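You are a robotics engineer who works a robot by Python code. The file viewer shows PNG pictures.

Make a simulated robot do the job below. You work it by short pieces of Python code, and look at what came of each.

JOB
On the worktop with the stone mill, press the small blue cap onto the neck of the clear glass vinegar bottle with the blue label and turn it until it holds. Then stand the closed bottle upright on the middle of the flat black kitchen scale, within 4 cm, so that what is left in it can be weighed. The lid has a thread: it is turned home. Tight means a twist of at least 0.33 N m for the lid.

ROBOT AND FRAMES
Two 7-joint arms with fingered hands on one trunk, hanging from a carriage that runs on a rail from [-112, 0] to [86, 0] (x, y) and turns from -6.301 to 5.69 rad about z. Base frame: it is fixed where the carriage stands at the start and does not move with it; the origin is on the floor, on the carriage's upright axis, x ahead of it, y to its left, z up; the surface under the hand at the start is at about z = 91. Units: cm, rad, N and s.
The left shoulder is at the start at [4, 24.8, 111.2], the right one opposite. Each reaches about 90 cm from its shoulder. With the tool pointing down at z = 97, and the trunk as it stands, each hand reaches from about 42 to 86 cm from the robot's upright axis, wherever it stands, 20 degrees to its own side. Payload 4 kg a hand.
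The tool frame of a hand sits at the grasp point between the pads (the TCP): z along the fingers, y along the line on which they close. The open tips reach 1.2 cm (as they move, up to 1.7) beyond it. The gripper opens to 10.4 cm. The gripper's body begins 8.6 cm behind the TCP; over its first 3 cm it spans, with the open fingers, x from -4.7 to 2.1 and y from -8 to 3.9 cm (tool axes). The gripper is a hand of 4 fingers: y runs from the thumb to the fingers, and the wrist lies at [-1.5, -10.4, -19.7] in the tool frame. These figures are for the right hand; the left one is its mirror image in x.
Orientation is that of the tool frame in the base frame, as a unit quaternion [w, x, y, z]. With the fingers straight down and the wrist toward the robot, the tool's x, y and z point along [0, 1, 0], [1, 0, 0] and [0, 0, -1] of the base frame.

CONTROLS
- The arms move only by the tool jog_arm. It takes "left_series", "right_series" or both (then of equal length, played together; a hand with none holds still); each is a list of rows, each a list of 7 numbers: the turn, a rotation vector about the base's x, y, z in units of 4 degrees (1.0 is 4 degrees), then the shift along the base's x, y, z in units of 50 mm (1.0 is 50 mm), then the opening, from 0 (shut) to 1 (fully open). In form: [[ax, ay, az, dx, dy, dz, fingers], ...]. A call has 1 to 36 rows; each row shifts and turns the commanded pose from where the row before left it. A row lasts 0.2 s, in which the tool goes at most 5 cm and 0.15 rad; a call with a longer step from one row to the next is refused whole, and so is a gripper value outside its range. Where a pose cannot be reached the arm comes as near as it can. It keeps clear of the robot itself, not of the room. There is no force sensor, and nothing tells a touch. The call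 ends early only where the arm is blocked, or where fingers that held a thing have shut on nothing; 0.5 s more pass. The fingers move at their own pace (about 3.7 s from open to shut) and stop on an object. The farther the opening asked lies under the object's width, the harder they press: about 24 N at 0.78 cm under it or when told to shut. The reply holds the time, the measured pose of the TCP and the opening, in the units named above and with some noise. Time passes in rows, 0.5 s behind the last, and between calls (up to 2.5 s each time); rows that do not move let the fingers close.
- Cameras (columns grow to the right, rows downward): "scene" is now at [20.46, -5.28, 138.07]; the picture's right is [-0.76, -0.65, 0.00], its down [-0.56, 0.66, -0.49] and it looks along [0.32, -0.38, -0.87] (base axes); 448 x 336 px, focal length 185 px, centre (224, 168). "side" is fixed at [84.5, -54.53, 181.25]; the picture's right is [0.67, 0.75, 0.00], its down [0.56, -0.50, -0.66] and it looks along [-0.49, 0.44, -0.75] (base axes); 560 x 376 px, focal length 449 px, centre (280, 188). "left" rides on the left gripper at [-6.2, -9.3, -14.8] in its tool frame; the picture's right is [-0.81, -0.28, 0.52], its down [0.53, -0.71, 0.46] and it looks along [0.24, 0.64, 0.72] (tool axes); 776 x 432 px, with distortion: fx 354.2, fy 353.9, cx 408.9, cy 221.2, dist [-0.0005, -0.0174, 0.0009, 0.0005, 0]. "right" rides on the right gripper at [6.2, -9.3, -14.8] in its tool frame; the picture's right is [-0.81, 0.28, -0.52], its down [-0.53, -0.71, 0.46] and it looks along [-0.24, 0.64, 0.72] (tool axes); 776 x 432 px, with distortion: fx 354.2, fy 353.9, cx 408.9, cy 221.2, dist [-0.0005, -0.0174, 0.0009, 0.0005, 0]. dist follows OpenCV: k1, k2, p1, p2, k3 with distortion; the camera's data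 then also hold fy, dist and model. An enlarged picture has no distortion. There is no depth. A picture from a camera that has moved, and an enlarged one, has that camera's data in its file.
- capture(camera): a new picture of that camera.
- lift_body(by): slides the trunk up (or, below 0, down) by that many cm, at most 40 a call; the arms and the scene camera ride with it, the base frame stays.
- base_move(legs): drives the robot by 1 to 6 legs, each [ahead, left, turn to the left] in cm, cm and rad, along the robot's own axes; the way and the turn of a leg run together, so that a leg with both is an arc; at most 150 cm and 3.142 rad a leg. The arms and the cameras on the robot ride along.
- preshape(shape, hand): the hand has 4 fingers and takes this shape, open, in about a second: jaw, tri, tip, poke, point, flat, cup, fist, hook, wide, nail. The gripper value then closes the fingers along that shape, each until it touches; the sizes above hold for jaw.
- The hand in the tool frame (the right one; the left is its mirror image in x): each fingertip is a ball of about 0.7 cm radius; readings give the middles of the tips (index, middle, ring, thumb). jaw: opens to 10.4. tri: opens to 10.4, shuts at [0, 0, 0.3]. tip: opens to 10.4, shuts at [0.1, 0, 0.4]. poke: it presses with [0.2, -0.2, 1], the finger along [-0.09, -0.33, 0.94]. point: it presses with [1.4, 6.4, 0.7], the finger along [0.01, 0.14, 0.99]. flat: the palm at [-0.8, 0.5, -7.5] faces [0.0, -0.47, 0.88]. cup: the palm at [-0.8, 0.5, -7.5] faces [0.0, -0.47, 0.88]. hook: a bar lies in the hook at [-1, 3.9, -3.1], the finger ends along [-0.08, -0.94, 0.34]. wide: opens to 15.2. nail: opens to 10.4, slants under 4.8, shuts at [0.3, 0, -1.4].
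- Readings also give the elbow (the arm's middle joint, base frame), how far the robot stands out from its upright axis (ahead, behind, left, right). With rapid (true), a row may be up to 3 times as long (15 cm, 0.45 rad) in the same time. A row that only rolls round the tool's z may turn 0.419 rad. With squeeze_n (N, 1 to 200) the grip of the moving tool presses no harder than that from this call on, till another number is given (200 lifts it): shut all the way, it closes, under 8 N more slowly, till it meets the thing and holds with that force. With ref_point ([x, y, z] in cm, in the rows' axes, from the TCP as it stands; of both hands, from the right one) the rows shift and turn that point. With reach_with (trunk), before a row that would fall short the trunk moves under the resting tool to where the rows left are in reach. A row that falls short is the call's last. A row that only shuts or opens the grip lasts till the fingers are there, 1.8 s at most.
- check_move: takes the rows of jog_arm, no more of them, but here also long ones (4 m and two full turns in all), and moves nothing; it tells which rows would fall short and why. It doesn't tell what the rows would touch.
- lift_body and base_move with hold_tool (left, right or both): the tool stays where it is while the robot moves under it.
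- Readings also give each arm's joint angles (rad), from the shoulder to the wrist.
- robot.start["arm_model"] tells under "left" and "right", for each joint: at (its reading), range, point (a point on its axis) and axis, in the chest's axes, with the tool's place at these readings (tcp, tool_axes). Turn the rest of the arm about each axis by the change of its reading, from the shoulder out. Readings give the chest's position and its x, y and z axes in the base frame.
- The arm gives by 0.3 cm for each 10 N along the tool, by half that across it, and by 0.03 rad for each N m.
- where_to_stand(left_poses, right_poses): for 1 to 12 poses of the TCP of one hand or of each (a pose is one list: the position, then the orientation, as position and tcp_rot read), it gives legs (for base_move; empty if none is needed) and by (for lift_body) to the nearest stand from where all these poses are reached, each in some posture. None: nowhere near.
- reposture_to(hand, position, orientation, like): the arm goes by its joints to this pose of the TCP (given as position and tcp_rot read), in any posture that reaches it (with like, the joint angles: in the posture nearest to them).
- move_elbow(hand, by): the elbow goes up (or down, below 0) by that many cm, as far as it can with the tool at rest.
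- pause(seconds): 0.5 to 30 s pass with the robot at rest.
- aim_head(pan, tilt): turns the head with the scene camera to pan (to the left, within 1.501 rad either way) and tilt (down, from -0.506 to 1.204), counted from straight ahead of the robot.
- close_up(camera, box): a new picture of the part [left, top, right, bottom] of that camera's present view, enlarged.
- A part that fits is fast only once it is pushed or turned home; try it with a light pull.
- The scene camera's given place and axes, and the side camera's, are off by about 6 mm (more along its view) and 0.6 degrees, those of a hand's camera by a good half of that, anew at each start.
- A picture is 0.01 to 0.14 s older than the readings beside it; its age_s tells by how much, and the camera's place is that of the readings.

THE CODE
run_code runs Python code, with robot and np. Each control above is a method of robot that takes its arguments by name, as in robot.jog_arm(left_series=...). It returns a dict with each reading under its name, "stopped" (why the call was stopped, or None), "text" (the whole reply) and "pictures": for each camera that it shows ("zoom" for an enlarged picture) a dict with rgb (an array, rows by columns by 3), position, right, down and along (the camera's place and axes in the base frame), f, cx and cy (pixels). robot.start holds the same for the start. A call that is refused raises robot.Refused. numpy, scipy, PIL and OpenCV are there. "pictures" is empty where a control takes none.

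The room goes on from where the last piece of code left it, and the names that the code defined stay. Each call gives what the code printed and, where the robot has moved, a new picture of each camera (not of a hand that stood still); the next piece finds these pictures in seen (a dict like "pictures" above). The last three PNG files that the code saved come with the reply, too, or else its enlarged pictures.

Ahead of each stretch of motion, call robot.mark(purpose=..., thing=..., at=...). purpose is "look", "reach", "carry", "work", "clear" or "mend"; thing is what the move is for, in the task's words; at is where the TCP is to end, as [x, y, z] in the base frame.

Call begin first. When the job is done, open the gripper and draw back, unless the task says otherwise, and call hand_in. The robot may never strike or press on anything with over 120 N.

Request:
begin()

```text
The code runs in /workdir/runs/start0.
time: 0.0
left_position: [50.89, -2.39, 136.34]
left_tcp_rot: [0.0, 0.707, 0.707, 0.0]
left_grip_width: 10.38
left_shape: jaw
left_fingertips: [[-0.69, 5.81, 0.35], [1.14, 5.86, 0.39], [2.85, 5.99, -0.01], [-0.02, -5.89, 0.14]]
left_joint angles: [2.168, -0.035, -0.962, 0.916, 1.127, -2.011, 0.836]
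left_elbow: [29.82, 20.89, 130.65]
right_position: [41.91, -41.82, 132.14]
right_tcp_rot: [0.0, 0.707, 0.707, 0.0]
right_grip_width: 10.36
right_shape: jaw
right_fingertips: [[0.57, 5.82, 0.27], [-1.14, 5.9, 0.36], [-2.74, 5.89, 0.03], [0.0, -5.93, 0.24]]
right_joint angles: [2.208, 1.145, -1.124, 1.557, 1.56, -2.011, 0.408]
right_elbow: [15.92, -53.52, 121.53]
trunk travel left (down, up): [-23.4, 52.9]
robot x, y, heading: [0.17, -0.11, -0.002]
stands out: [58.5, 9.4, 31.5, 60.3]
chest position: [0.09, 0.13, 111.2]
chest axes: [[1.0, 0.0, 0.0], [0.0, 1.0, 0.0], [0.0, 0.0, 1.0]]
head pan, tilt: [-0.869, 1.054]
at 0 s; pictures: scene, right, left, side
```

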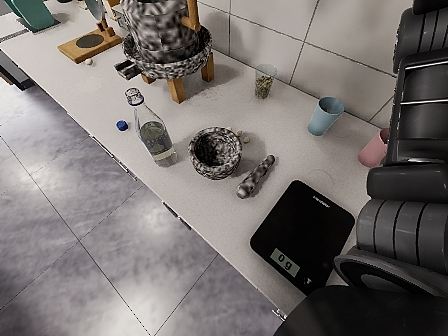

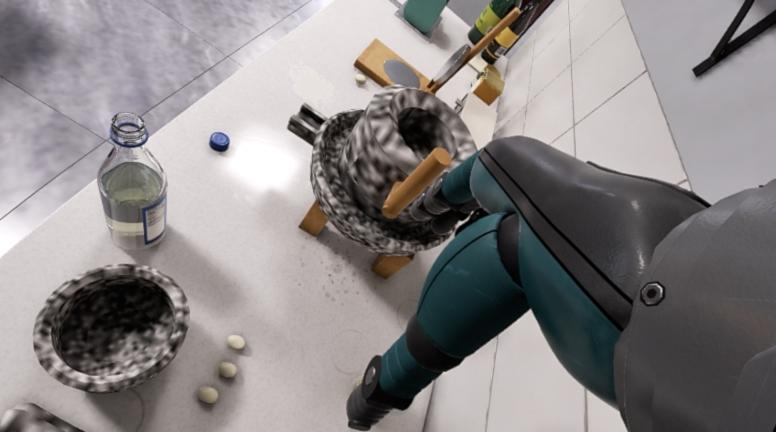

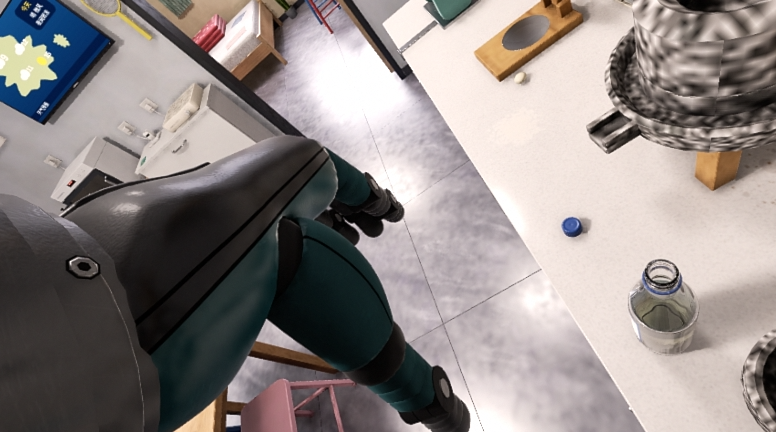

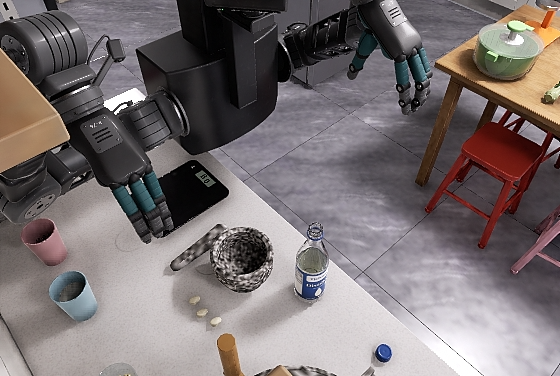

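```python
import numpy as np, json
from PIL import Image
S=robot.start
print(S.keys())
for k,p in S['pictures'].items():
    print(k,{a:(b if a!='rgb' else b.shape) for a,b in p.items()})
print(S['arm_model'])
Z={}
Z['s1']=robot.close_up(camera='side',box=[270,210,360,310])['pictures']['zoom']
Z['l1']=robot.close_up(camera='left',box=[540,200,720,370])['pictures']['zoom']
Z['r1']=robot.close_up(camera='right',box=[80,100,250,260])['pictures']['zoom']
for k,p in Z.items():
    print(k,{a:(b if a!='rgb' else b.shape) for a,b in p.items()})
```

```text
dict_keys(['stopped', 'text', 'time', 'left_position', 'left_tcp_rot', 'left_grip_width', 'left_shape', 'left_fingertips', 'left_joint angles', 'left_elbow', 'right_position', 'right_tcp_rot', 'right_grip_width', 'right_shape', 'right_fingertips', 'right_joint angles', 'right_elbow', 'trunk travel left (down, up)', 'robot x, y, heading', 'stands out', 'chest position', 'chest axes', 'head pan, tilt', 'pictures', 'arm_model'])
scene {'position': array([ 20.46,  -5.28, 138.07]), 'right': array([-0.7634, -0.6459,  0.    ]), 'down': array([-0.5614,  0.6635, -0.4945]), 'along': array([ 0.3194, -0.3775, -0.8692]), 'f': 184.7, 'cx': 224.0, 'cy': 168.0, 'age_s': 0.043, 'rgb': (336, 448, 3)}
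right {'position': array([ 32.49, -35.65, 147.2 ]), 'right': array([ 0.2769, -0.8089,  0.5185]), 'down': array([-0.7127, -0.5349, -0.4537]), 'along': array([ 0.6445, -0.2439, -0.7247]), 'f': 354.2, 'cx': 408.9, 'cy': 221.2, 'fy': 353.9, 'dist': array([-0.0005, -0.0174,  0.0009,  0.0005,  0.    ]), 'model': 'radial', 'age_s': 0.036, 'rgb': (432, 776, 3)}
left {'position': array([ 41.68,  -8.55, 151.23]), 'right': array([-0.2761, -0.8091, -0.5187]), 'down': array([-0.7137,  0.5341, -0.4531]), 'along': array([ 0.6436,  0.2451, -0.725 ]), 'f': 354.2, 'cx': 408.9, 'cy': 221.2, 'fy': 353.9, 'dist': array([-0.0005, -0.0174,  0.0009,  0.0005,  0.    ]), 'model': 'radial', 'age_s': 0.05, 'rgb': (432, 776, 3)}
side {'position': array([ 84.5 , -54.53, 181.25]), 'right': array([0.6653, 0.7466, 0.    ]), 'down': array([ 0.5633, -0.5019, -0.6564]), 'along': array([-0.4901,  0.4367, -0.7544]), 'f': 449.0, 'cx': 280.0, 'cy': 188.0, 'age_s': 0.036, 'rgb': (376, 560, 3)}
{'left': {'at': [2.16805, -0.03526, -0.96098, 0.9156, 1.12801, -2.0101, 0.83514], 'range': [[-1.15192, 2.96706], [-0.40143, 2.56563], [-2.56563, 2.56563], [0.03491, 2.51327], [-2.86234, 2.86234], [-2.00713, 2.00713], [-3.00197, 3.00197]], 'point': [[4.0, 17.65, 0.0], [4.0, 24.83, 0.0], [12.04, 24.48, 5.47], [29.75, 21.16, 19.65], [34.99, 15.07, 28.09], [40.47, -0.98, 44.95], [43.78, -0.98, 40.55]], 'axis': [[0.0, -1.0, 0.0], [-0.5624, 0.0, 0.8269], [-0.8263, 0.0352, -0.5621], [0.4444, -0.5723, -0.6892], [-0.2292, 0.6711, -0.7051], [-0.5921, -0.671, -0.4462], [-0.6018, -0.0001, 0.7987]], 'slides': [False, False, False, False, False, False, False], 'tcp': [50.91, -2.47, 25.22], 'tool_axes': [[-0.0001, 1.0, 0.0001], [1.0, 0.0001, -0.0001], [-0.0001, 0.0001, -1.0]]}, 'right': {'at': [2.20802, 1.14441, -1.12347, 1.55683, 1.56067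, -2.0101, 0.40928], 'range': [[-1.15192, 2.96706], [-0.40143, 2.56563], [-2.56563, 2.56563], [0.03491, 2.51327], [-2.86234, 2.86234], [-2.00713, 2.00713], [-3.00197, 3.00197]], 'point': [[4.0, -17.65, 0.0], [4.0, -24.83, 0.0], [7.23, -33.69, 2.4], [16.02, -53.22, 10.56], [21.61, -51.99, 20.72], [31.34, -43.38, 40.78], [34.65, -43.37, 36.39]], 'axis': [[0.0, -1.0, 0.0], [0.5949, 0.0, -0.8038], [0.3324, -0.9105, 0.246], [-0.8529, -0.1789, 0.4904], [0.4071, 0.3602, 0.8394], [0.3181, -0.9173, 0.2394], [0.6018, 0.0003, -0.7986]], 'slides': [False, False, False, False, False, False, False], 'tcp': [41.78, -41.87, 21.06], 'tool_axes': [[-0.0004, 1.0, 0.0001], [1.0, 0.0004, 0.0], [0.0, 0.0001, -1.0]]}}
s1 {'position': array([ 84.5 , -54.53, 181.25]), 'right': array([0.6653, 0.7466, 0.    ]), 'down': array([ 0.5633, -0.5019, -0.6564]), 'along': array([-0.4901,  0.4367, -0.7544]), 'f': 1688.2, 'cx': 148.4, 'cy': -82.7, 'age_s': 0.036, 'rgb': (376, 560, 3)}
l1 {'position': array([ 41.68,  -8.55, 151.23]), 'right': array([-0.2761, -0.8091, -0.5187]), 'down': array([-0.7137,  0.5341, -0.4531]), 'along': array([ 0.6436,  0.2451, -0.725 ]), 'f': 894.8, 'cx': -176.5, 'cy': 54.7, 'age_s': 0.05, 'rgb': (436, 776, 3)}
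r1 {'position': array([ 32.49, -35.65, 147.2 ]), 'right': array([ 0.2769, -0.8089,  0.5185]), 'down': array([-0.7127, -0.5349, -0.4537]), 'along': array([ 0.6445, -0.2439, -0.7247]), 'f': 945.9, 'cx': 1048.9, 'cy': 331.5, 'age_s': 0.036, 'rgb': (436, 776, 3)}
at 0 s; pictures: 002_zoom.png, 003_zoom.png, 004_zoom.png
```

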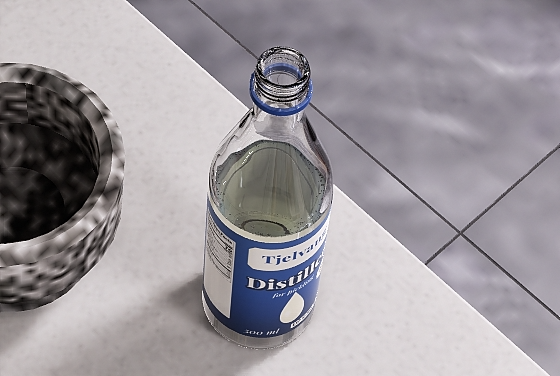

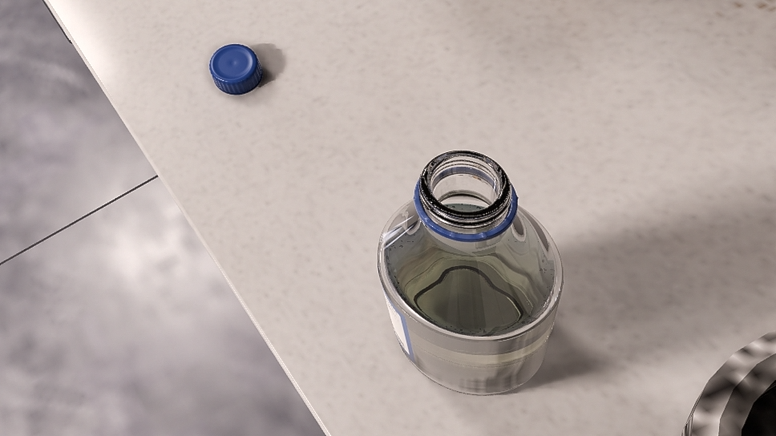

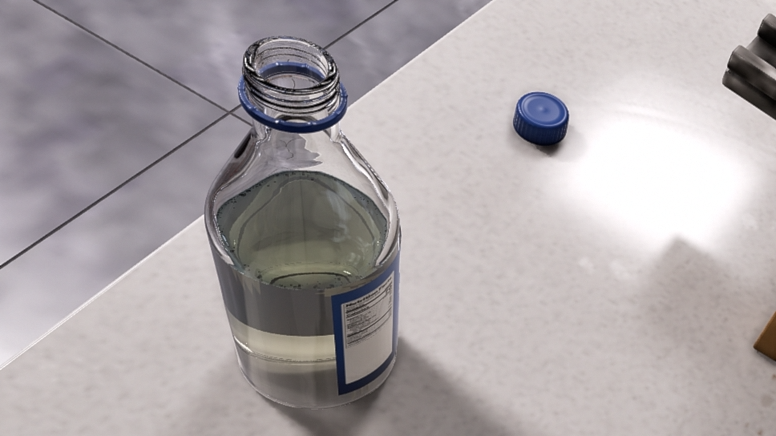

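```python
import cv2
from scipy.spatial.transform import Rotation as Rot
np.set_printoptions(precision=3,suppress=True,linewidth=160)
def ray(p,uv):
    x=(uv[0]-p['cx'])/p['f']; y=(uv[1]-p['cy'])/p.get('fy',p['f'])
    if 'dist' in p:
        K=np.array([[p['f'],0,p['cx']],[0,p['fy'],p['cy']],[0,0,1.]])
        x,y=cv2.undistortPoints(np.array([[uv]],float),K,np.array(p['dist']))[0,0]
    d=np.array(p['along'])+x*np.array(p['right'])+y*np.array(p['down'])
    return np.array(p['position'],float),d/np.linalg.norm(d)
def proj(p,X):
    X=np.atleast_2d(np.array(X,float))-p['position']
    c=np.stack([X@p['right'],X@p['down'],X@p['along']],1)
    K=np.array([[p['f'],0,p['cx']],[0,p.get('fy',p['f']),p['cy']],[0,0,1.]])
    uv,_=cv2.projectPoints(c,np.zeros(3),np.zeros(3),K,np.array(p.get('dist',np.zeros(5)),float))
    return uv[:,0]
def tri(obs):
    A=np.zeros((3,3));b=np.zeros(3);R=[]
    for p,uv in obs:
        o,d=ray(p,uv);M=np.eye(3)-np.outer(d,d);A+=M;b+=M@o;R.append((o,d))
    X=np.linalg.solve(A,b)
    return X,np.array([np.linalg.norm(np.cross(X-o,d)) for o,d in R])
def onz(p,uv,z):
    o,d=ray(p,uv);return o+d*(z-o[2])/d[2]
def zoom(cam,box):
    return robot.close_up(camera=cam,box=[int(v) for v in box])['pictures']['zoom']
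def save(img,name,s=1):
    im=Image.fromarray(np.ascontiguousarray(img))
    if s!=1: im=im.resize((int(im.width*s),int(im.height*s)),Image.LANCZOS)
    im.save(name)
P0=S['pictures']
print('mouth',tri([(Z['s1'],(283,66)),(Z['l1'],(465,184)),(Z['r1'],(291,63))]))
print('cap',tri([(P0['side'],(383,351)),(Z['l1'],(233,61.5)),(Z['r1'],(542.5,108))]))
Z['c1']=zoom('scene',[100,80,190,175])
Z['c2']=zoom('scene',[230,170,370,310])
Z['s2']=zoom('side',[130,140,250,250])
```

```text
mouth (array([ 52.705, -17.141, 114.056]), array([0.236, 0.342, 0.39 ]))
cap (array([ 72.811, -16.26 ,  92.528]), array([0.286, 0.346, 0.272]))
at 0 s; pictures: 005_zoom.png, 006_zoom.png, 007_zoom.png
```

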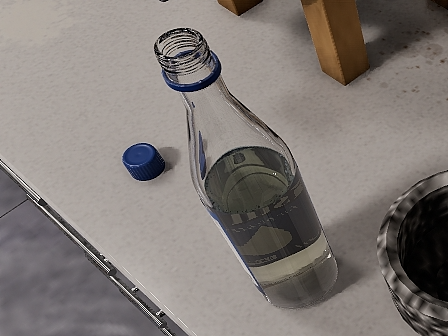

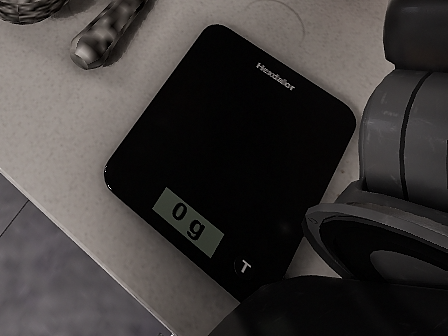

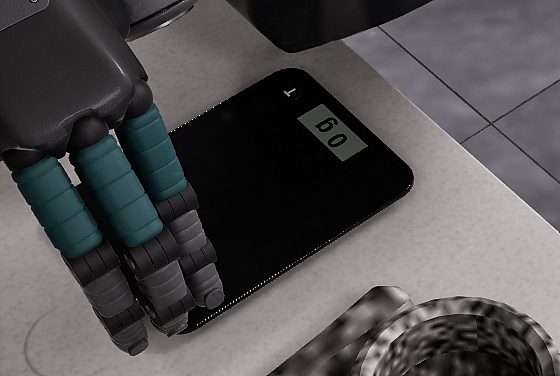

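```python
print('mouth',tri([(Z['s1'],(283,66)),(Z['l1'],(465,184)),(Z['r1'],(291,63)),(Z['c1'],(180,46))]))
print('cap',tri([(P0['side'],(383,351)),(Z['l1'],(233,61.5)),(Z['r1'],(542.5,108)),(Z['c1'],(139,155))]))
# scale display corners
for a,b in [((166,187),(367,146)),((223,234),(321,104)),((210,258),(297,117)),((152,208),(342,161)),((245,267),(291,92))]:
    print(tri([(Z['c2'],a),(Z['s2'],b)]))
for uv in [(212,18),(362,113),(98,180),(250,310)]:
    print('scale corner',onz(Z['c2'],uv,92.5))
for uv in [(295,62),(423,178),(180,337)]:
    print('scale corner side',onz(Z['s2'],uv,92.5))
print('edge',[onz(P0['scene'],uv,91) for uv in [(100,138),(200,232),(280,307)]],[onz(P0['side'],uv,91) for uv in [(260,198),(478,375)]],[onz(P0['left'],uv,91) for uv in [(420,80),(636,420)]])
print('mortar',tri([(P0['scene'],(215,151)),(P0['side'],(242,253)),(P0['right'],(111,327))]))
print('handle top',tri([(P0['side'],(227,341)),(P0['right'],(441,157))]))
print('spout',tri([(P0['left'],(598,132)),(P0['right'],(298,115)),(P0['scene'],(119,68))]))
print('pestle',onz(P0['scene'],(243,192),93),onz(P0['scene'],(271,159),93))
save(P0['scene']['rgb'],'a.png',2.5);save(P0['side']['rgb'],'b.png',2)
```

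```text
mouth (array([ 52.785, -17.078, 114.272]), array([0.294, 0.373, 0.438, 0.457]))
cap (array([ 72.864, -16.174,  92.777]), array([0.444, 0.336, 0.287, 0.546]))
(array([ 15.274, -15.851,  94.536]), array([0.477, 0.477]))
(array([  9.478, -15.881,  94.626]), array([0.399, 0.399]))
(array([  7.172, -15.492,  90.39 ]), array([1.102, 1.102]))
(array([ 13.656, -15.565,  90.751]), array([1.167, 1.167]))
(array([  5.769, -15.762,  92.7  ]), array([0.214, 0.214]))
scale corner [ 20.311 -35.417  92.5  ]
scale corner [  3.084 -35.703  92.5  ]
scale corner [ 19.962 -13.038  92.5  ]
scale corner [  4.099 -13.121  92.5  ]
scale corner side [  2.784 -13.603  92.5  ]
scale corner side [ 19.561 -13.433  92.5  ]
scale corner side [ 19.859 -35.043  92.5  ]
edge [array([75.539, -8.361, 91.   ]), array([30.596, -8.16 , 91.   ]), array([ 7.774, -8.086, 91.   ])] [array([24.978, -8.495, 91.   ]), array([87.827, -5.628, 91.   ])] [array([140.617,  -7.868,  91.   ]), array([44.493, -7.429, 91.   ])]
mortar (array([ 39.673, -25.054,  98.793]), array([0.44 , 0.4  , 0.057]))
handle top (array([ 62.731, -44.122, 124.627]), array([0.135, 0.135]))
spout (array([ 76.892, -25.486, 105.061]), array([0.142, 0.881, 0.856]))
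pestle [ 28.568 -22.552  93.   ] [ 28.593 -35.902  93.   ]
at 0 s; pictures: a.png, b.png
```

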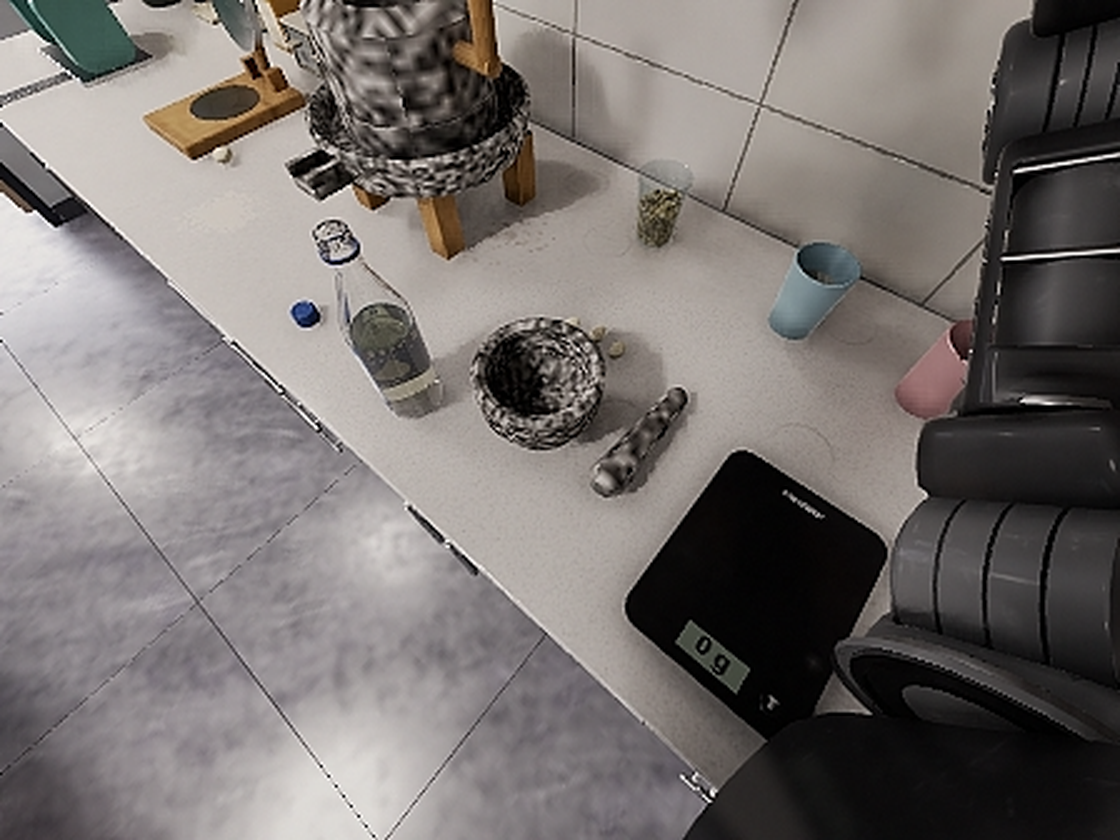

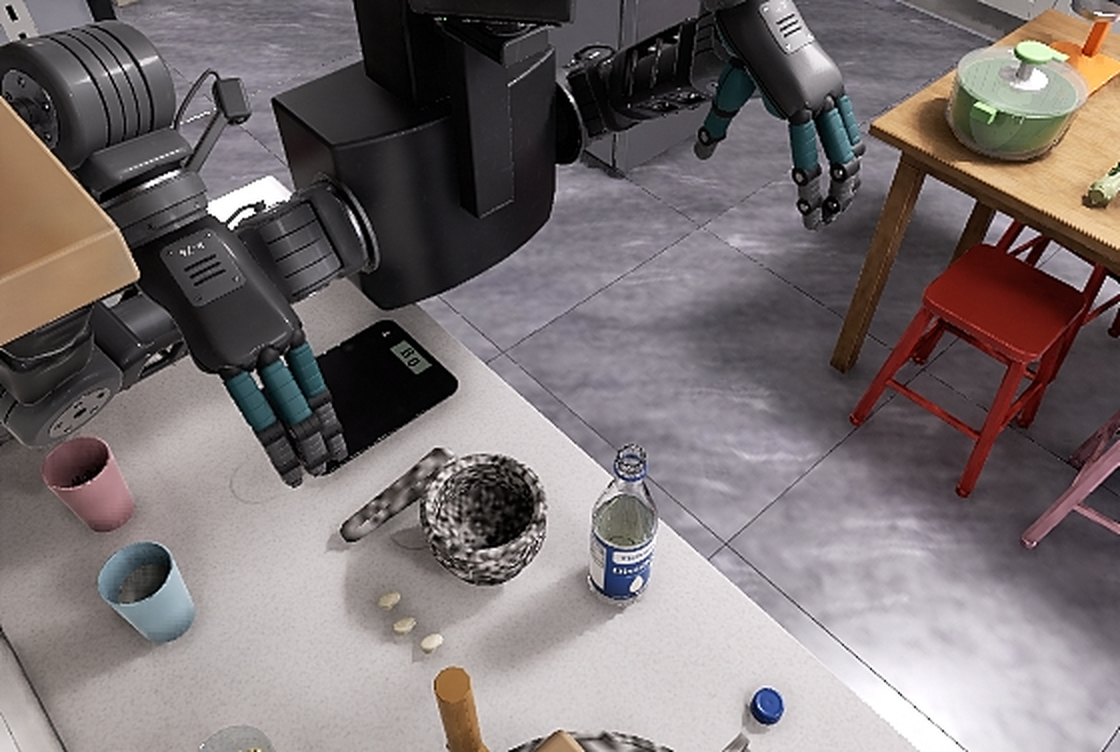

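```python
def zat(cam,X,k=6,P=None):
    p=(P or {}).get(cam) or robot.capture(camera=cam)['pictures'][cam]
    u,v=proj(p,X)[0];H,W=p['rgb'].shape[:2];w=W/k/2;h=H/k/2
    u=np.clip(u,w,W-w);v=np.clip(v,h,H-h)
    return zoom(cam,[round(u-w),round(v-h),round(u+w),round(v+h)])
cap0=np.array([72.85,-16.2,92.2]);mouth0=np.array([52.78,-17.1,114.2])
ZC={c:zat(c,cap0,P=P0) for c in P0}
ZM={c:zat(c,mouth0-[0,0,1],P=P0) for c in P0}
def crop(p,X,r,s):
    # returns a virtual camera, cropped around X and scaled by s
    u,v=proj(p,X)[0];u0=int(round(u-r));v0=int(round(v-r))
    im=Image.fromarray(p['rgb']).crop((u0,v0,u0+2*r,v0+2*r)).resize((int(2*r*s),int(2*r*s)),Image.BICUBIC)
    q=dict(p);q['rgb']=np.array(im);q['f']=p['f']*s;q['cx']=(p['cx']-u0)*s;q['cy']=(p['cy']-v0)*s
    if 'fy' in p:q['fy']=p['fy']*s
    return q
def grid(ims,n=2):
    return np.vstack([np.hstack(ims[i:i+n]) for i in range(0,len(ims),n)])
CC={c:crop(ZC[c],cap0,100,2.5) for c in P0}
CM={c:crop(ZM[c],mouth0-[0,0,1],*((100,2.5) if c in('scene','side') else (166,500/332))) for c in P0}
print(list(P0))
save(grid([CC[c]['rgb'] for c in P0]),'a.png');save(grid([CM[c]['rgb'][:499,:499] for c in P0]),'b.png')
```

```text
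['scene', 'right', 'left', 'side']
at 0 s; pictures: a.png, b.png
```

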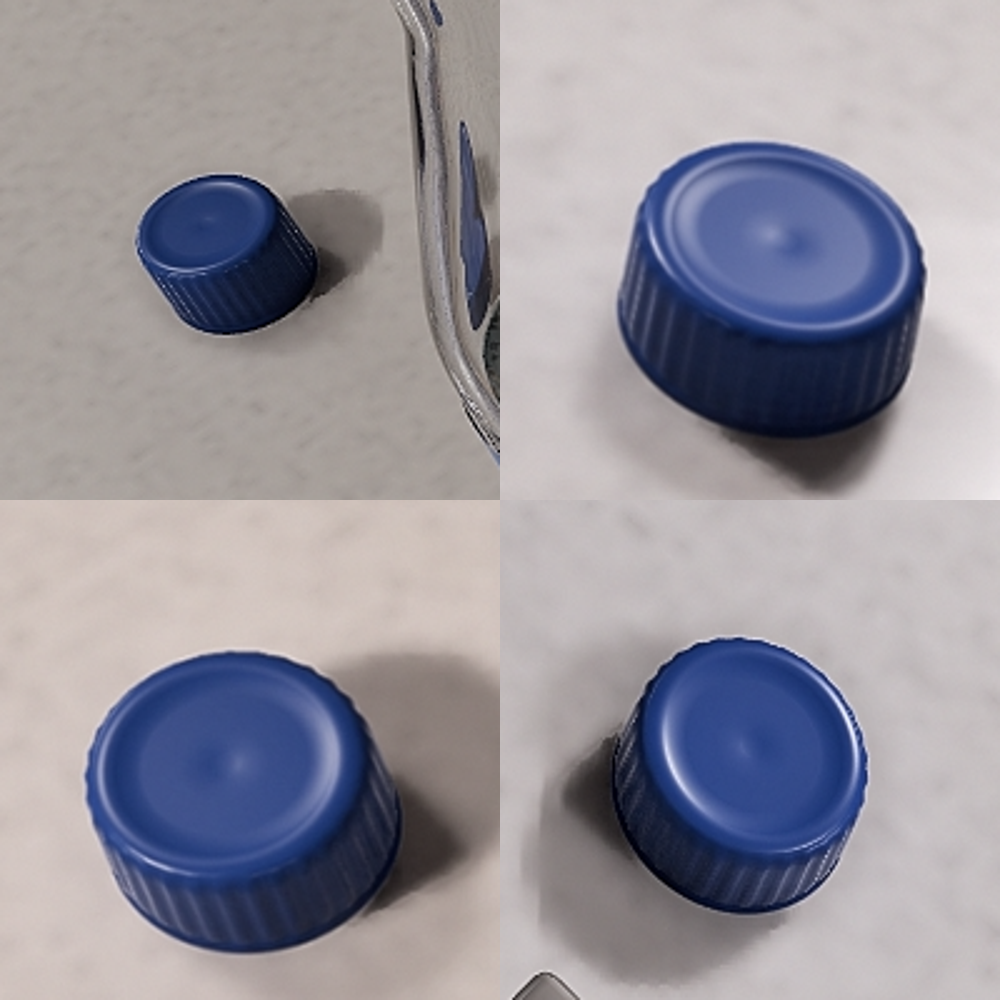

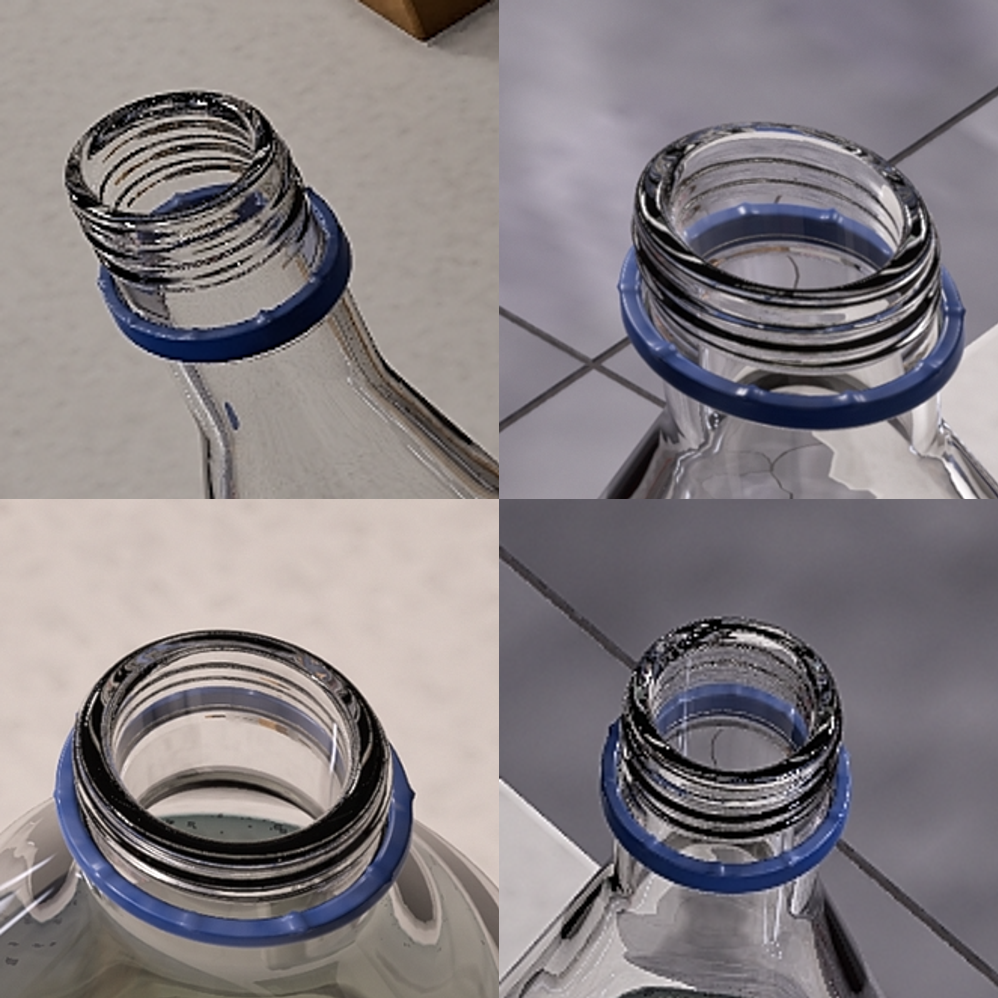

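```python
from scipy.optimize import least_squares
from scipy import ndimage as ndi
def circ(c,r,n=72,R=np.eye(3)):
    t=np.linspace(0,2*np.pi,n,endpoint=False)
    return np.array(c)+(np.stack([r*np.cos(t),r*np.sin(t),0*t],1))@R.T
def bluemask(im):
    im=im.astype(int);m=(im[...,2]-im[...,0]>14)&(im[...,2]-im[...,1]>8)
    l,n=ndi.label(m);s=ndi.sum(m,l,range(1,n+1));return ndi.binary_fill_holes(l==1+np.argmax(s))
dirs=np.stack([np.cos(np.linspace(0,2*np.pi,48,endpoint=False)),np.sin(np.linspace(0,2*np.pi,48,endpoint=False))],1)
capT,e=tri([(CC['scene'],(206,223)),(CC['right'],(285,238)),(CC['left'],(228,263)),(CC['side'],(252,244))]);print(capT,e)
mT,e=tri([(CM['scene'],(171,157)),(CM['right'],(781-499,213)),(CM['left'],(233,743-499)),(CM['side'],(733-499,702-499))]);print(mT,e)
for c in CC:
    m=bluemask(CC[c]['rgb']);pts=np.argwhere(m)[:,::-1]+.5;sup=(pts@dirs.T).max(0)
    def res(x):
        P=np.vstack([circ([x[0],x[1],capT[2]],x[2]-.12),circ([x[0],x[1],capT[2]-.12],x[2]),circ([x[0],x[1],capT[2]-x[3]],x[2])])
        return (proj(CC[c],P)@dirs.T).max(0)-sup
    r=least_squares(res,[72.8,-16.2,1.6,1.7]);print(c,r.x,np.std(r.fun))
def draw(p,polys,col=(255,0,0),img=None):
    im=np.ascontiguousarray((p['rgb'] if img is None else img).copy())
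    for P in polys:
        uv=proj(p,P)-.5
        if len(uv)==1: cv2.circle(im,tuple(np.round(uv[0]*16).astype(int)),32,col,-1,cv2.LINE_AA,4)
        else: cv2.polylines(im,[np.round(uv*16).astype(np.int32)],True,col,1,cv2.LINE_AA,4)
    return im
ims=[]
for k,uv in [('r1',(291,63)),('l1',(465,184)),('s1',(283,66)),('c1',(180,46))]:
    o,d=ray(Z[k],uv);m=o+d*((mT-o)@d)
    im=draw(Z[k],[circ(m,1.4),circ(m-[0,0,1.9],1.65),circ(m-[0,0,23.2],3.5),circ(m-[0,0,10],3.5)])
    pad=np.zeros((436,776,3),np.uint8);pad[:im.shape[0],:im.shape[1]]=im;ims.append(pad[:,100:600])
save(grid(ims),'a.png',1.3)
```

```text
[ 72.965 -16.13   92.682] [0.548 0.376 0.409 0.204]
[ 52.803 -17.109 114.296] [0.544 0.407 0.383 0.291]
scene [ 73.713 -15.898   1.547   1.786] 1.233893197576593
right [ 72.891 -16.534   1.524   1.767] 1.3198004574334894
left [ 72.582 -15.808   1.545   1.74 ] 1.2587883030334088
side [ 72.924 -16.351   1.561   1.727] 0.7488613149770732
at 0 s; pictures: a.png
```

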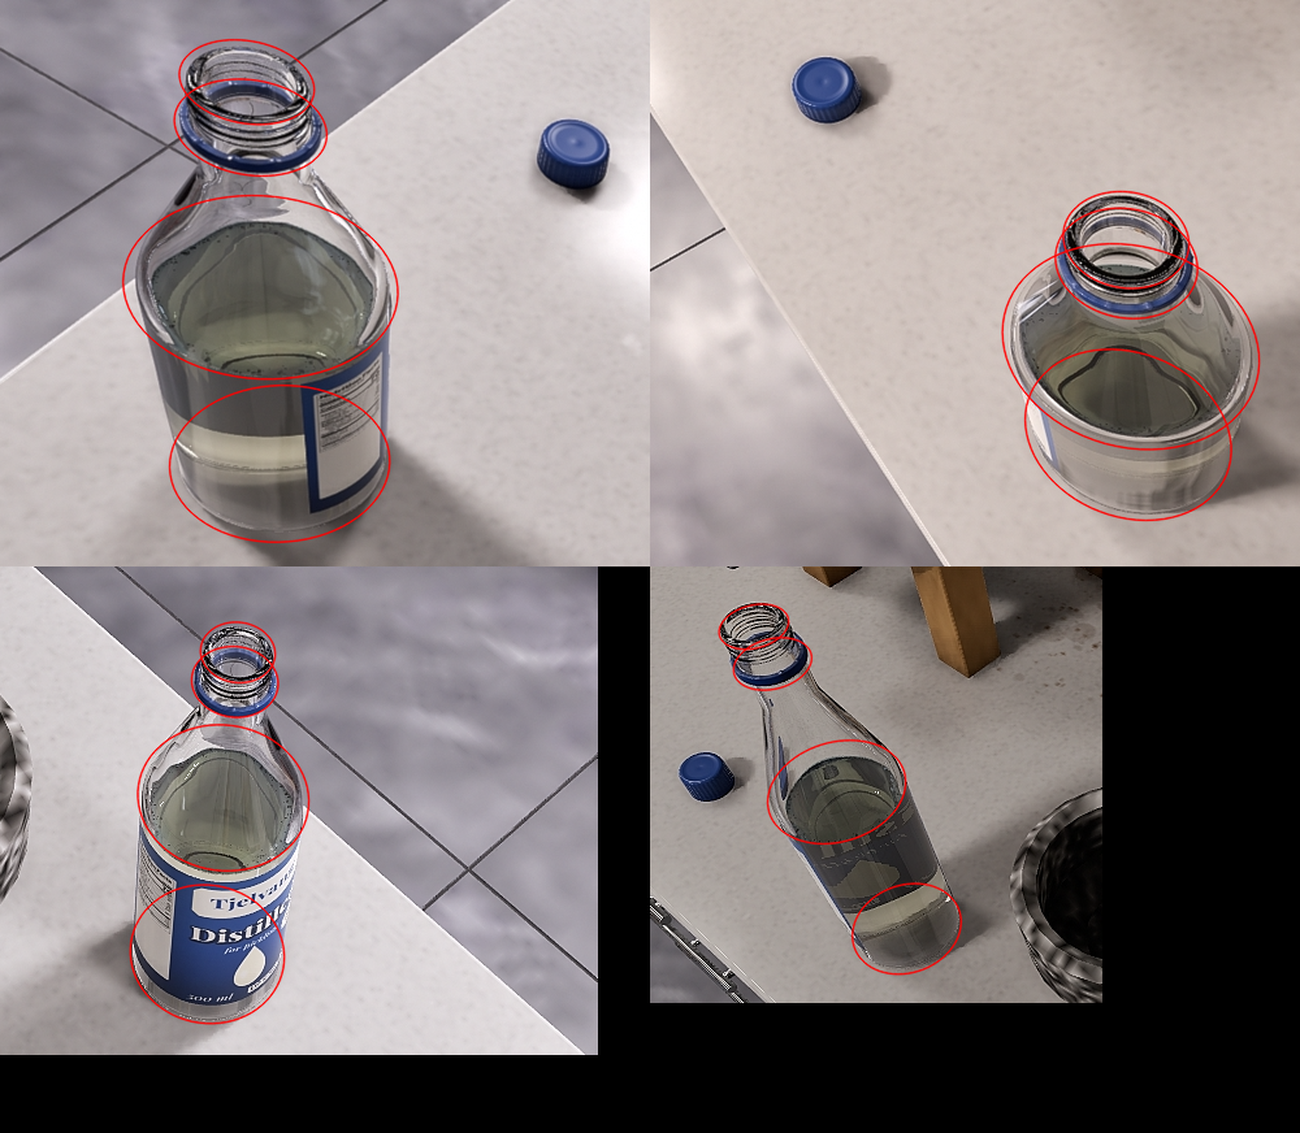

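```python
AM=S['arm_model']
def fk(h,q,chest=(0,0,111.2),CR=np.eye(3)):
    m=AM[h];R=np.eye(3);t=np.zeros(3);pts=[]
    for i in range(7):
        p=np.array(m['point'][i]);a=np.array(m['axis'][i]);a=a/np.linalg.norm(a)
        pts.append(R@p+t)
        Ri=Rot.from_rotvec(a*(q[i]-m['at'][i])).as_matrix()
        t=t+R@(p-Ri@p);R=R@Ri
    c=np.array(chest)
    return CR@(R@np.array(m['tcp'])+t)+c,CR@R@np.array(m['tool_axes']).T,np.array(pts)@CR.T+c
def ik(h,pos,Rm,q0,chest,CR=np.eye(3),w=0.05):
    rg=np.array(AM[h]['range']);q0=np.clip(q0,rg[:,0]+.021,rg[:,1]-.021)
    def res(q):
        p,R,_=fk(h,q,chest,CR)
        return np.r_[p-pos,30*Rot.from_matrix(R@Rm.T).as_rotvec(),w*(q-q0)]
    r=least_squares(res,q0,bounds=(rg[:,0]+.02,rg[:,1]-.02),max_nfev=60)
    return r.x,np.linalg.norm(r.fun[:6])
def Rdown(hd):
    a=np.radians(hd);y=np.array([np.cos(a),np.sin(a),0]);z=np.array([0,0,-1.]);return np.stack([np.cross(y,z),y,z],1)
def RsideL(hd):
    a=np.radians(hd);z=np.array([np.cos(a),np.sin(a),0]);x=np.array([0,0,-1.]);return np.stack([x,np.cross(z,x),z],1)
def quat(R):
    q=Rot.from_matrix(R).as_quat();return [q[3],q[0],q[1],q[2]]
def qR(q): return Rot.from_quat([q[1],q[2],q[3],q[0]]).as_matrix()
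for chest in [(0,0,131),(0,0,141),(-8,0,136),(10,0,141)]:
    print('chest',chest)
    q0,e=ik('right',mT,Rdown(0),np.array(S['right_joint angles']),chest)
    for sg in(1,-1):
        q=q0
        for hd in range(0,200,30):
            q,e=ik('right',mT,Rdown(sg*hd),q,chest);print(sg*hd,round(e,2),q.round(2),fk('right',q,chest)[2][3].round(0))
            if e>1:break
    for hd in (0,30,60):
        q,e=ik('right',capT-[0,0,.5],Rdown(hd),q0,chest);P=fk('right',q,chest)[2];print('cap',hd,round(e,2),q.round(2),P[3].round(0),P[5].round(0))
```

```text
chest (0, 0, 131)
0 0.0 [ 1.54  0.95 -1.45  2.1   1.01 -1.4   1.18] [ 25. -49. 131.]
30 0.0 [ 1.49  1.04 -1.39  2.04  1.27 -1.11  0.53] [ 23. -51. 130.]
60 0.0 [ 1.4   1.01 -1.29  1.87  1.66 -1.1  -0.23] [ 24. -51. 129.]
90 0.0 [ 1.36  0.89 -1.21  1.65  1.93 -1.34 -0.85] [ 26. -48. 127.]
120 0.0 [ 1.38  0.72 -1.2   1.41  2.03 -1.66 -1.34] [ 30. -44. 127.]
150 0.0 [ 1.45  0.56 -1.28  1.23  2.04 -1.95 -1.79] [ 33. -39. 128.]
180 0.0 [ 1.75  0.43 -1.8   1.15  2.22 -1.99 -2.37] [ 34. -36. 136.]
0 0.0 [ 1.54  0.95 -1.45  2.1   1.01 -1.4   1.18] [ 25. -49. 131.]
-30 0.0 [ 1.55  0.78 -1.47  2.03  0.96 -1.76  1.68] [ 29. -46. 131.]
-60 0.0 [ 1.66  0.62 -1.59  1.86  1.13 -1.99  2.18] [ 32. -41. 133.]
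-90 0.0 [ 1.86  0.46 -1.86  1.63  1.53 -1.99  2.65] [ 33. -37. 139.]
-120 0.0 [ 2.03  0.3  -2.15  1.4   2.   -1.89  2.98] [ 33. -32. 143.]
-150 4.69 [ 2.07  0.09 -2.55  1.03  2.53 -1.89  2.98] [ 34. -26. 144.]
cap 0 0.0 [ 1.26  0.42 -1.57  1.02  0.89 -0.83  0.88] [ 33. -35. 121.] [ 63. -18. 112.]
cap 30 0.0 [ 1.17  0.42 -1.36  0.89  1.32 -0.73 -0.09] [ 33. -35. 120.] [ 65. -23. 112.]
cap 60 0.01 [ 1.2   0.14 -0.97  0.28  1.56 -1.04 -1.18] [ 35. -27. 121.] [ 69. -26. 112.]
chest (0, 0, 141)
0 0.0 [ 1.35  0.94 -1.52  2.08  0.78 -1.28  1.25] [ 25. -49. 136.]
30 0.0 [ 1.35  1.04 -1.51  2.02  1.07 -0.94  0.59] [ 23. -51. 137.]
60 0.0 [ 1.28  1.02 -1.4   1.86  1.56 -0.91 -0.27] [ 23. -51. 136.]
90 0.0 [ 1.23  0.89 -1.3   1.63  1.88 -1.18 -0.96] [ 26. -48. 134.]
120 0.0 [ 1.27  0.72 -1.3   1.4   1.98 -1.52 -1.46] [ 29. -44. 134.]
150 0.0 [ 1.32  0.55 -1.35  1.21  1.95 -1.82 -1.91] [ 32. -39. 135.]
180 0.0 [ 1.43  0.44 -1.53  1.13  1.9  -1.99 -2.37] [ 34. -36. 137.]
0 0.0 [ 1.35  0.94 -1.52  2.08  0.78 -1.28  1.25] [ 25. -49. 136.]
-30 0.0 [ 1.33  0.78 -1.51  2.02  0.74 -1.67  1.73] [ 29. -45. 135.]
-60 0.0 [ 1.31  0.61 -1.46  1.85  0.83 -1.99  2.15] [ 31. -41. 134.]
-90 0.0 [ 1.56  0.47 -1.74  1.62  1.28 -1.99  2.68] [ 34. -37. 140.]
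-120 0.0 [ 1.96  0.19 -2.36  1.38  2.05 -1.65  2.98] [ 35. -29. 151.]
-150 5.22 [ 1.86  0.07 -2.55  0.94  2.47 -1.78  2.98] [ 36. -25. 148.]
cap 0 0.0 [ 1.11  0.25 -1.56  0.68  0.86 -0.63  0.8 ] [ 33. -30. 127.] [ 63. -18. 112.]
cap 30 0.0 [ 1.03  0.17 -1.14  0.44  1.35 -0.62 -0.48] [ 32. -28. 125.] [ 65. -23. 112.]
cap 60 2.87 [ 1.13  0.1  -1.41  0.18  2.07 -0.83 -1.35] [ 34. -25. 127.] [ 66. -26. 113.]
chest (-8, 0, 136)
0 0.0 [ 1.44  0.81 -1.47  1.8   0.93 -1.26  1.07] [ 20. -46. 133.]
30 0.0 [ 1.4   0.88 -1.4   1.73  1.24 -1.01  0.38] [ 19. -48. 133.]
60 0.0 [ 1.31  0.82 -1.26  1.53  1.64 -1.08 -0.42] [ 20. -47. 131.]
90 0.0 [ 1.31  0.67 -1.19  1.25  1.86 -1.38 -1.06] [ 23. -43. 130.]
120 0.0 [ 1.37  0.46 -1.2   0.92  1.91 -1.73 -1.6 ] [ 26. -37. 131.]
150 0.0 [ 1.5   0.23 -1.44  0.55  1.95 -1.99 -2.19] [ 28. -29. 134.]
180 0.46 [ 1.73 -0.01 -2.55  0.43  2.71 -1.99 -2.87] [ 28. -23. 139.]
0 0.0 [ 1.44  0.81 -1.47  1.8   0.93 -1.26  1.07] [ 20. -46. 133.]
-30 0.0 [ 1.45  0.66 -1.48  1.73  0.84 -1.61  1.56] [ 23. -42. 133.]
-60 0.0 [ 1.44  0.49 -1.45  1.54  0.86 -1.92  1.96] [ 26. -38. 132.]
-90 0.0 [ 1.61  0.34 -1.69  1.26  1.23 -1.99  2.42] [ 28. -33. 137.]
-120 0.0 [ 1.72  0.17 -1.95  0.93  1.68 -1.99  2.77] [ 28. -27. 140.]
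-150 0.0 [ 1.78 -0.05 -2.51  0.56  2.42 -1.96  2.98] [ 28. -21. 140.]
-180 10.47 [ 1.59 -0.02 -2.55  0.18  2.58 -1.99  2.98] [ 28. -22. 134.]
cap 0 2.92 [ 1.2  -0.01 -1.44  0.18  1.13 -0.57  0.35] [ 26. -22. 125.] [ 59. -18. 112.]
cap 30 4.33 [ 1.2   0.06 -1.36  0.18  1.7  -0.6  -0.62] [ 27. -24. 125.] [ 60. -22. 113.]
cap 60 7.61 [ 1.22  0.1  -1.46  0.18  2.09 -0.82 -1.29] [ 27. -25. 125.] [ 60. -25. 114.]
chest (10, 0, 141)
0 0.0 [ 1.35  1.08 -1.59  2.42  0.7  -1.38  1.42] [ 31. -52. 137.]
30 0.0 [ 1.37  1.23 -1.6   2.37  0.93 -0.97  0.79] [ 28. -54. 138.]
60 0.0 [ 1.35  1.24 -1.55  2.22  1.45 -0.82 -0.07] [ 27. -54. 138.]
90 0.0 [ 1.29  1.13 -1.45  2.03  1.87 -1.02 -0.82] [ 30. -53. 137.]
120 0.0 [ 1.3   0.98 -1.42  1.84  2.02 -1.34 -1.32] [ 34. -50. 136.]
150 0.0 [ 1.33  0.81 -1.45  1.7   2.04 -1.65 -1.72] [ 38. -46. 136.]
180 0.0 [ 1.37  0.68 -1.5   1.64  1.96 -1.89 -2.1 ] [ 41. -43. 136.]
0 0.0 [ 1.35  1.08 -1.59  2.42  0.7  -1.38  1.42] [ 31. -52. 137.]
-30 0.0 [ 1.31  0.88 -1.55  2.34  0.73 -1.81  1.92] [ 36. -48. 135.]
-60 0.0 [ 1.49  0.7  -1.7   2.18  1.04 -1.99  2.48] [ 41. -43. 138.]
-90 0.0 [ 1.63  0.58 -1.82  1.99  1.42 -1.99  2.97] [ 43. -40. 142.]
-120 2.96 [ 2.2   0.14 -2.55  1.73  2.28 -1.44  2.98] [ 42. -28. 158.]
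cap 0 0.0 [ 1.1   0.56 -1.69  1.33  0.56 -0.81  1.26] [ 40. -40. 128.] [ 63. -18. 112.]
cap 30 0.0 [ 1.14  0.61 -1.72  1.25  1.07 -0.47  0.4 ] [ 40. -41. 129.] [ 65. -23. 112.]
cap 60 0.0 [ 0.9   0.51 -1.2   1.    1.57 -0.78 -0.86] [ 38. -38. 123.] [ 69. -26. 112.]
at 0 s; pictures: none, as the robot has not moved
```

```python
p,R,J=fk('right',S['right_joint angles']);pl,Rl,Jl=fk('left',S['left_joint angles'])
z=zoom('side',[0,0,260,250])
def sph(p,c,r):
    d=np.array(c)-p['position'];d/=np.linalg.norm(d);a=np.cross(d,[0,0,1.]);a/=np.linalg.norm(a);return circ(c,r,R=np.stack([a,np.cross(d,a),d],1))
im=draw(z,[sph(z,J[5],5),sph(z,J[4],5),sph(z,J[3],5),sph(z,P0['right']['position'],2.5)]+[j[None] for j in J]+[(np.array(S['right_position'])+R@t)[None] for t in np.array(S['right_fingertips'])])
save(im,'a.png',2)
print('mill top',tri([(P0['right'],(420,130)),(P0['left'],(712,-10))]))
ims=[]
for c in('right','left'):
    ims.append(draw(P0[c],[circ([77.5,-44,121],9.5),circ([77.5,-44,105],14),circ([39.7,-25,98.8],7)]))
save(np.vstack(ims),'b.png',1.3)
save(draw(P0['scene'],[circ([77.5,-44,121],9.5),circ([77.5,-44,105],14),circ([39.7,-25,98.8],7)]),'c.png',2)
print(robot.check_move(right_series=[[0,0,1,1,1,0,1]])['text'])
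```

```text
mill top (array([ 78.277, -42.831, 114.84 ]), array([0.004, 0.004]))
every row is in reach
right fingertips at the last pose, as now bent (base frame): [[52.5, -35.9, 131.9], [52.7, -37.6, 131.8], [52.9, -39.2, 132.2], [40.9, -37.3, 132.0]]
at 0 s; pictures: scene, side, a.png, b.png, c.png
```

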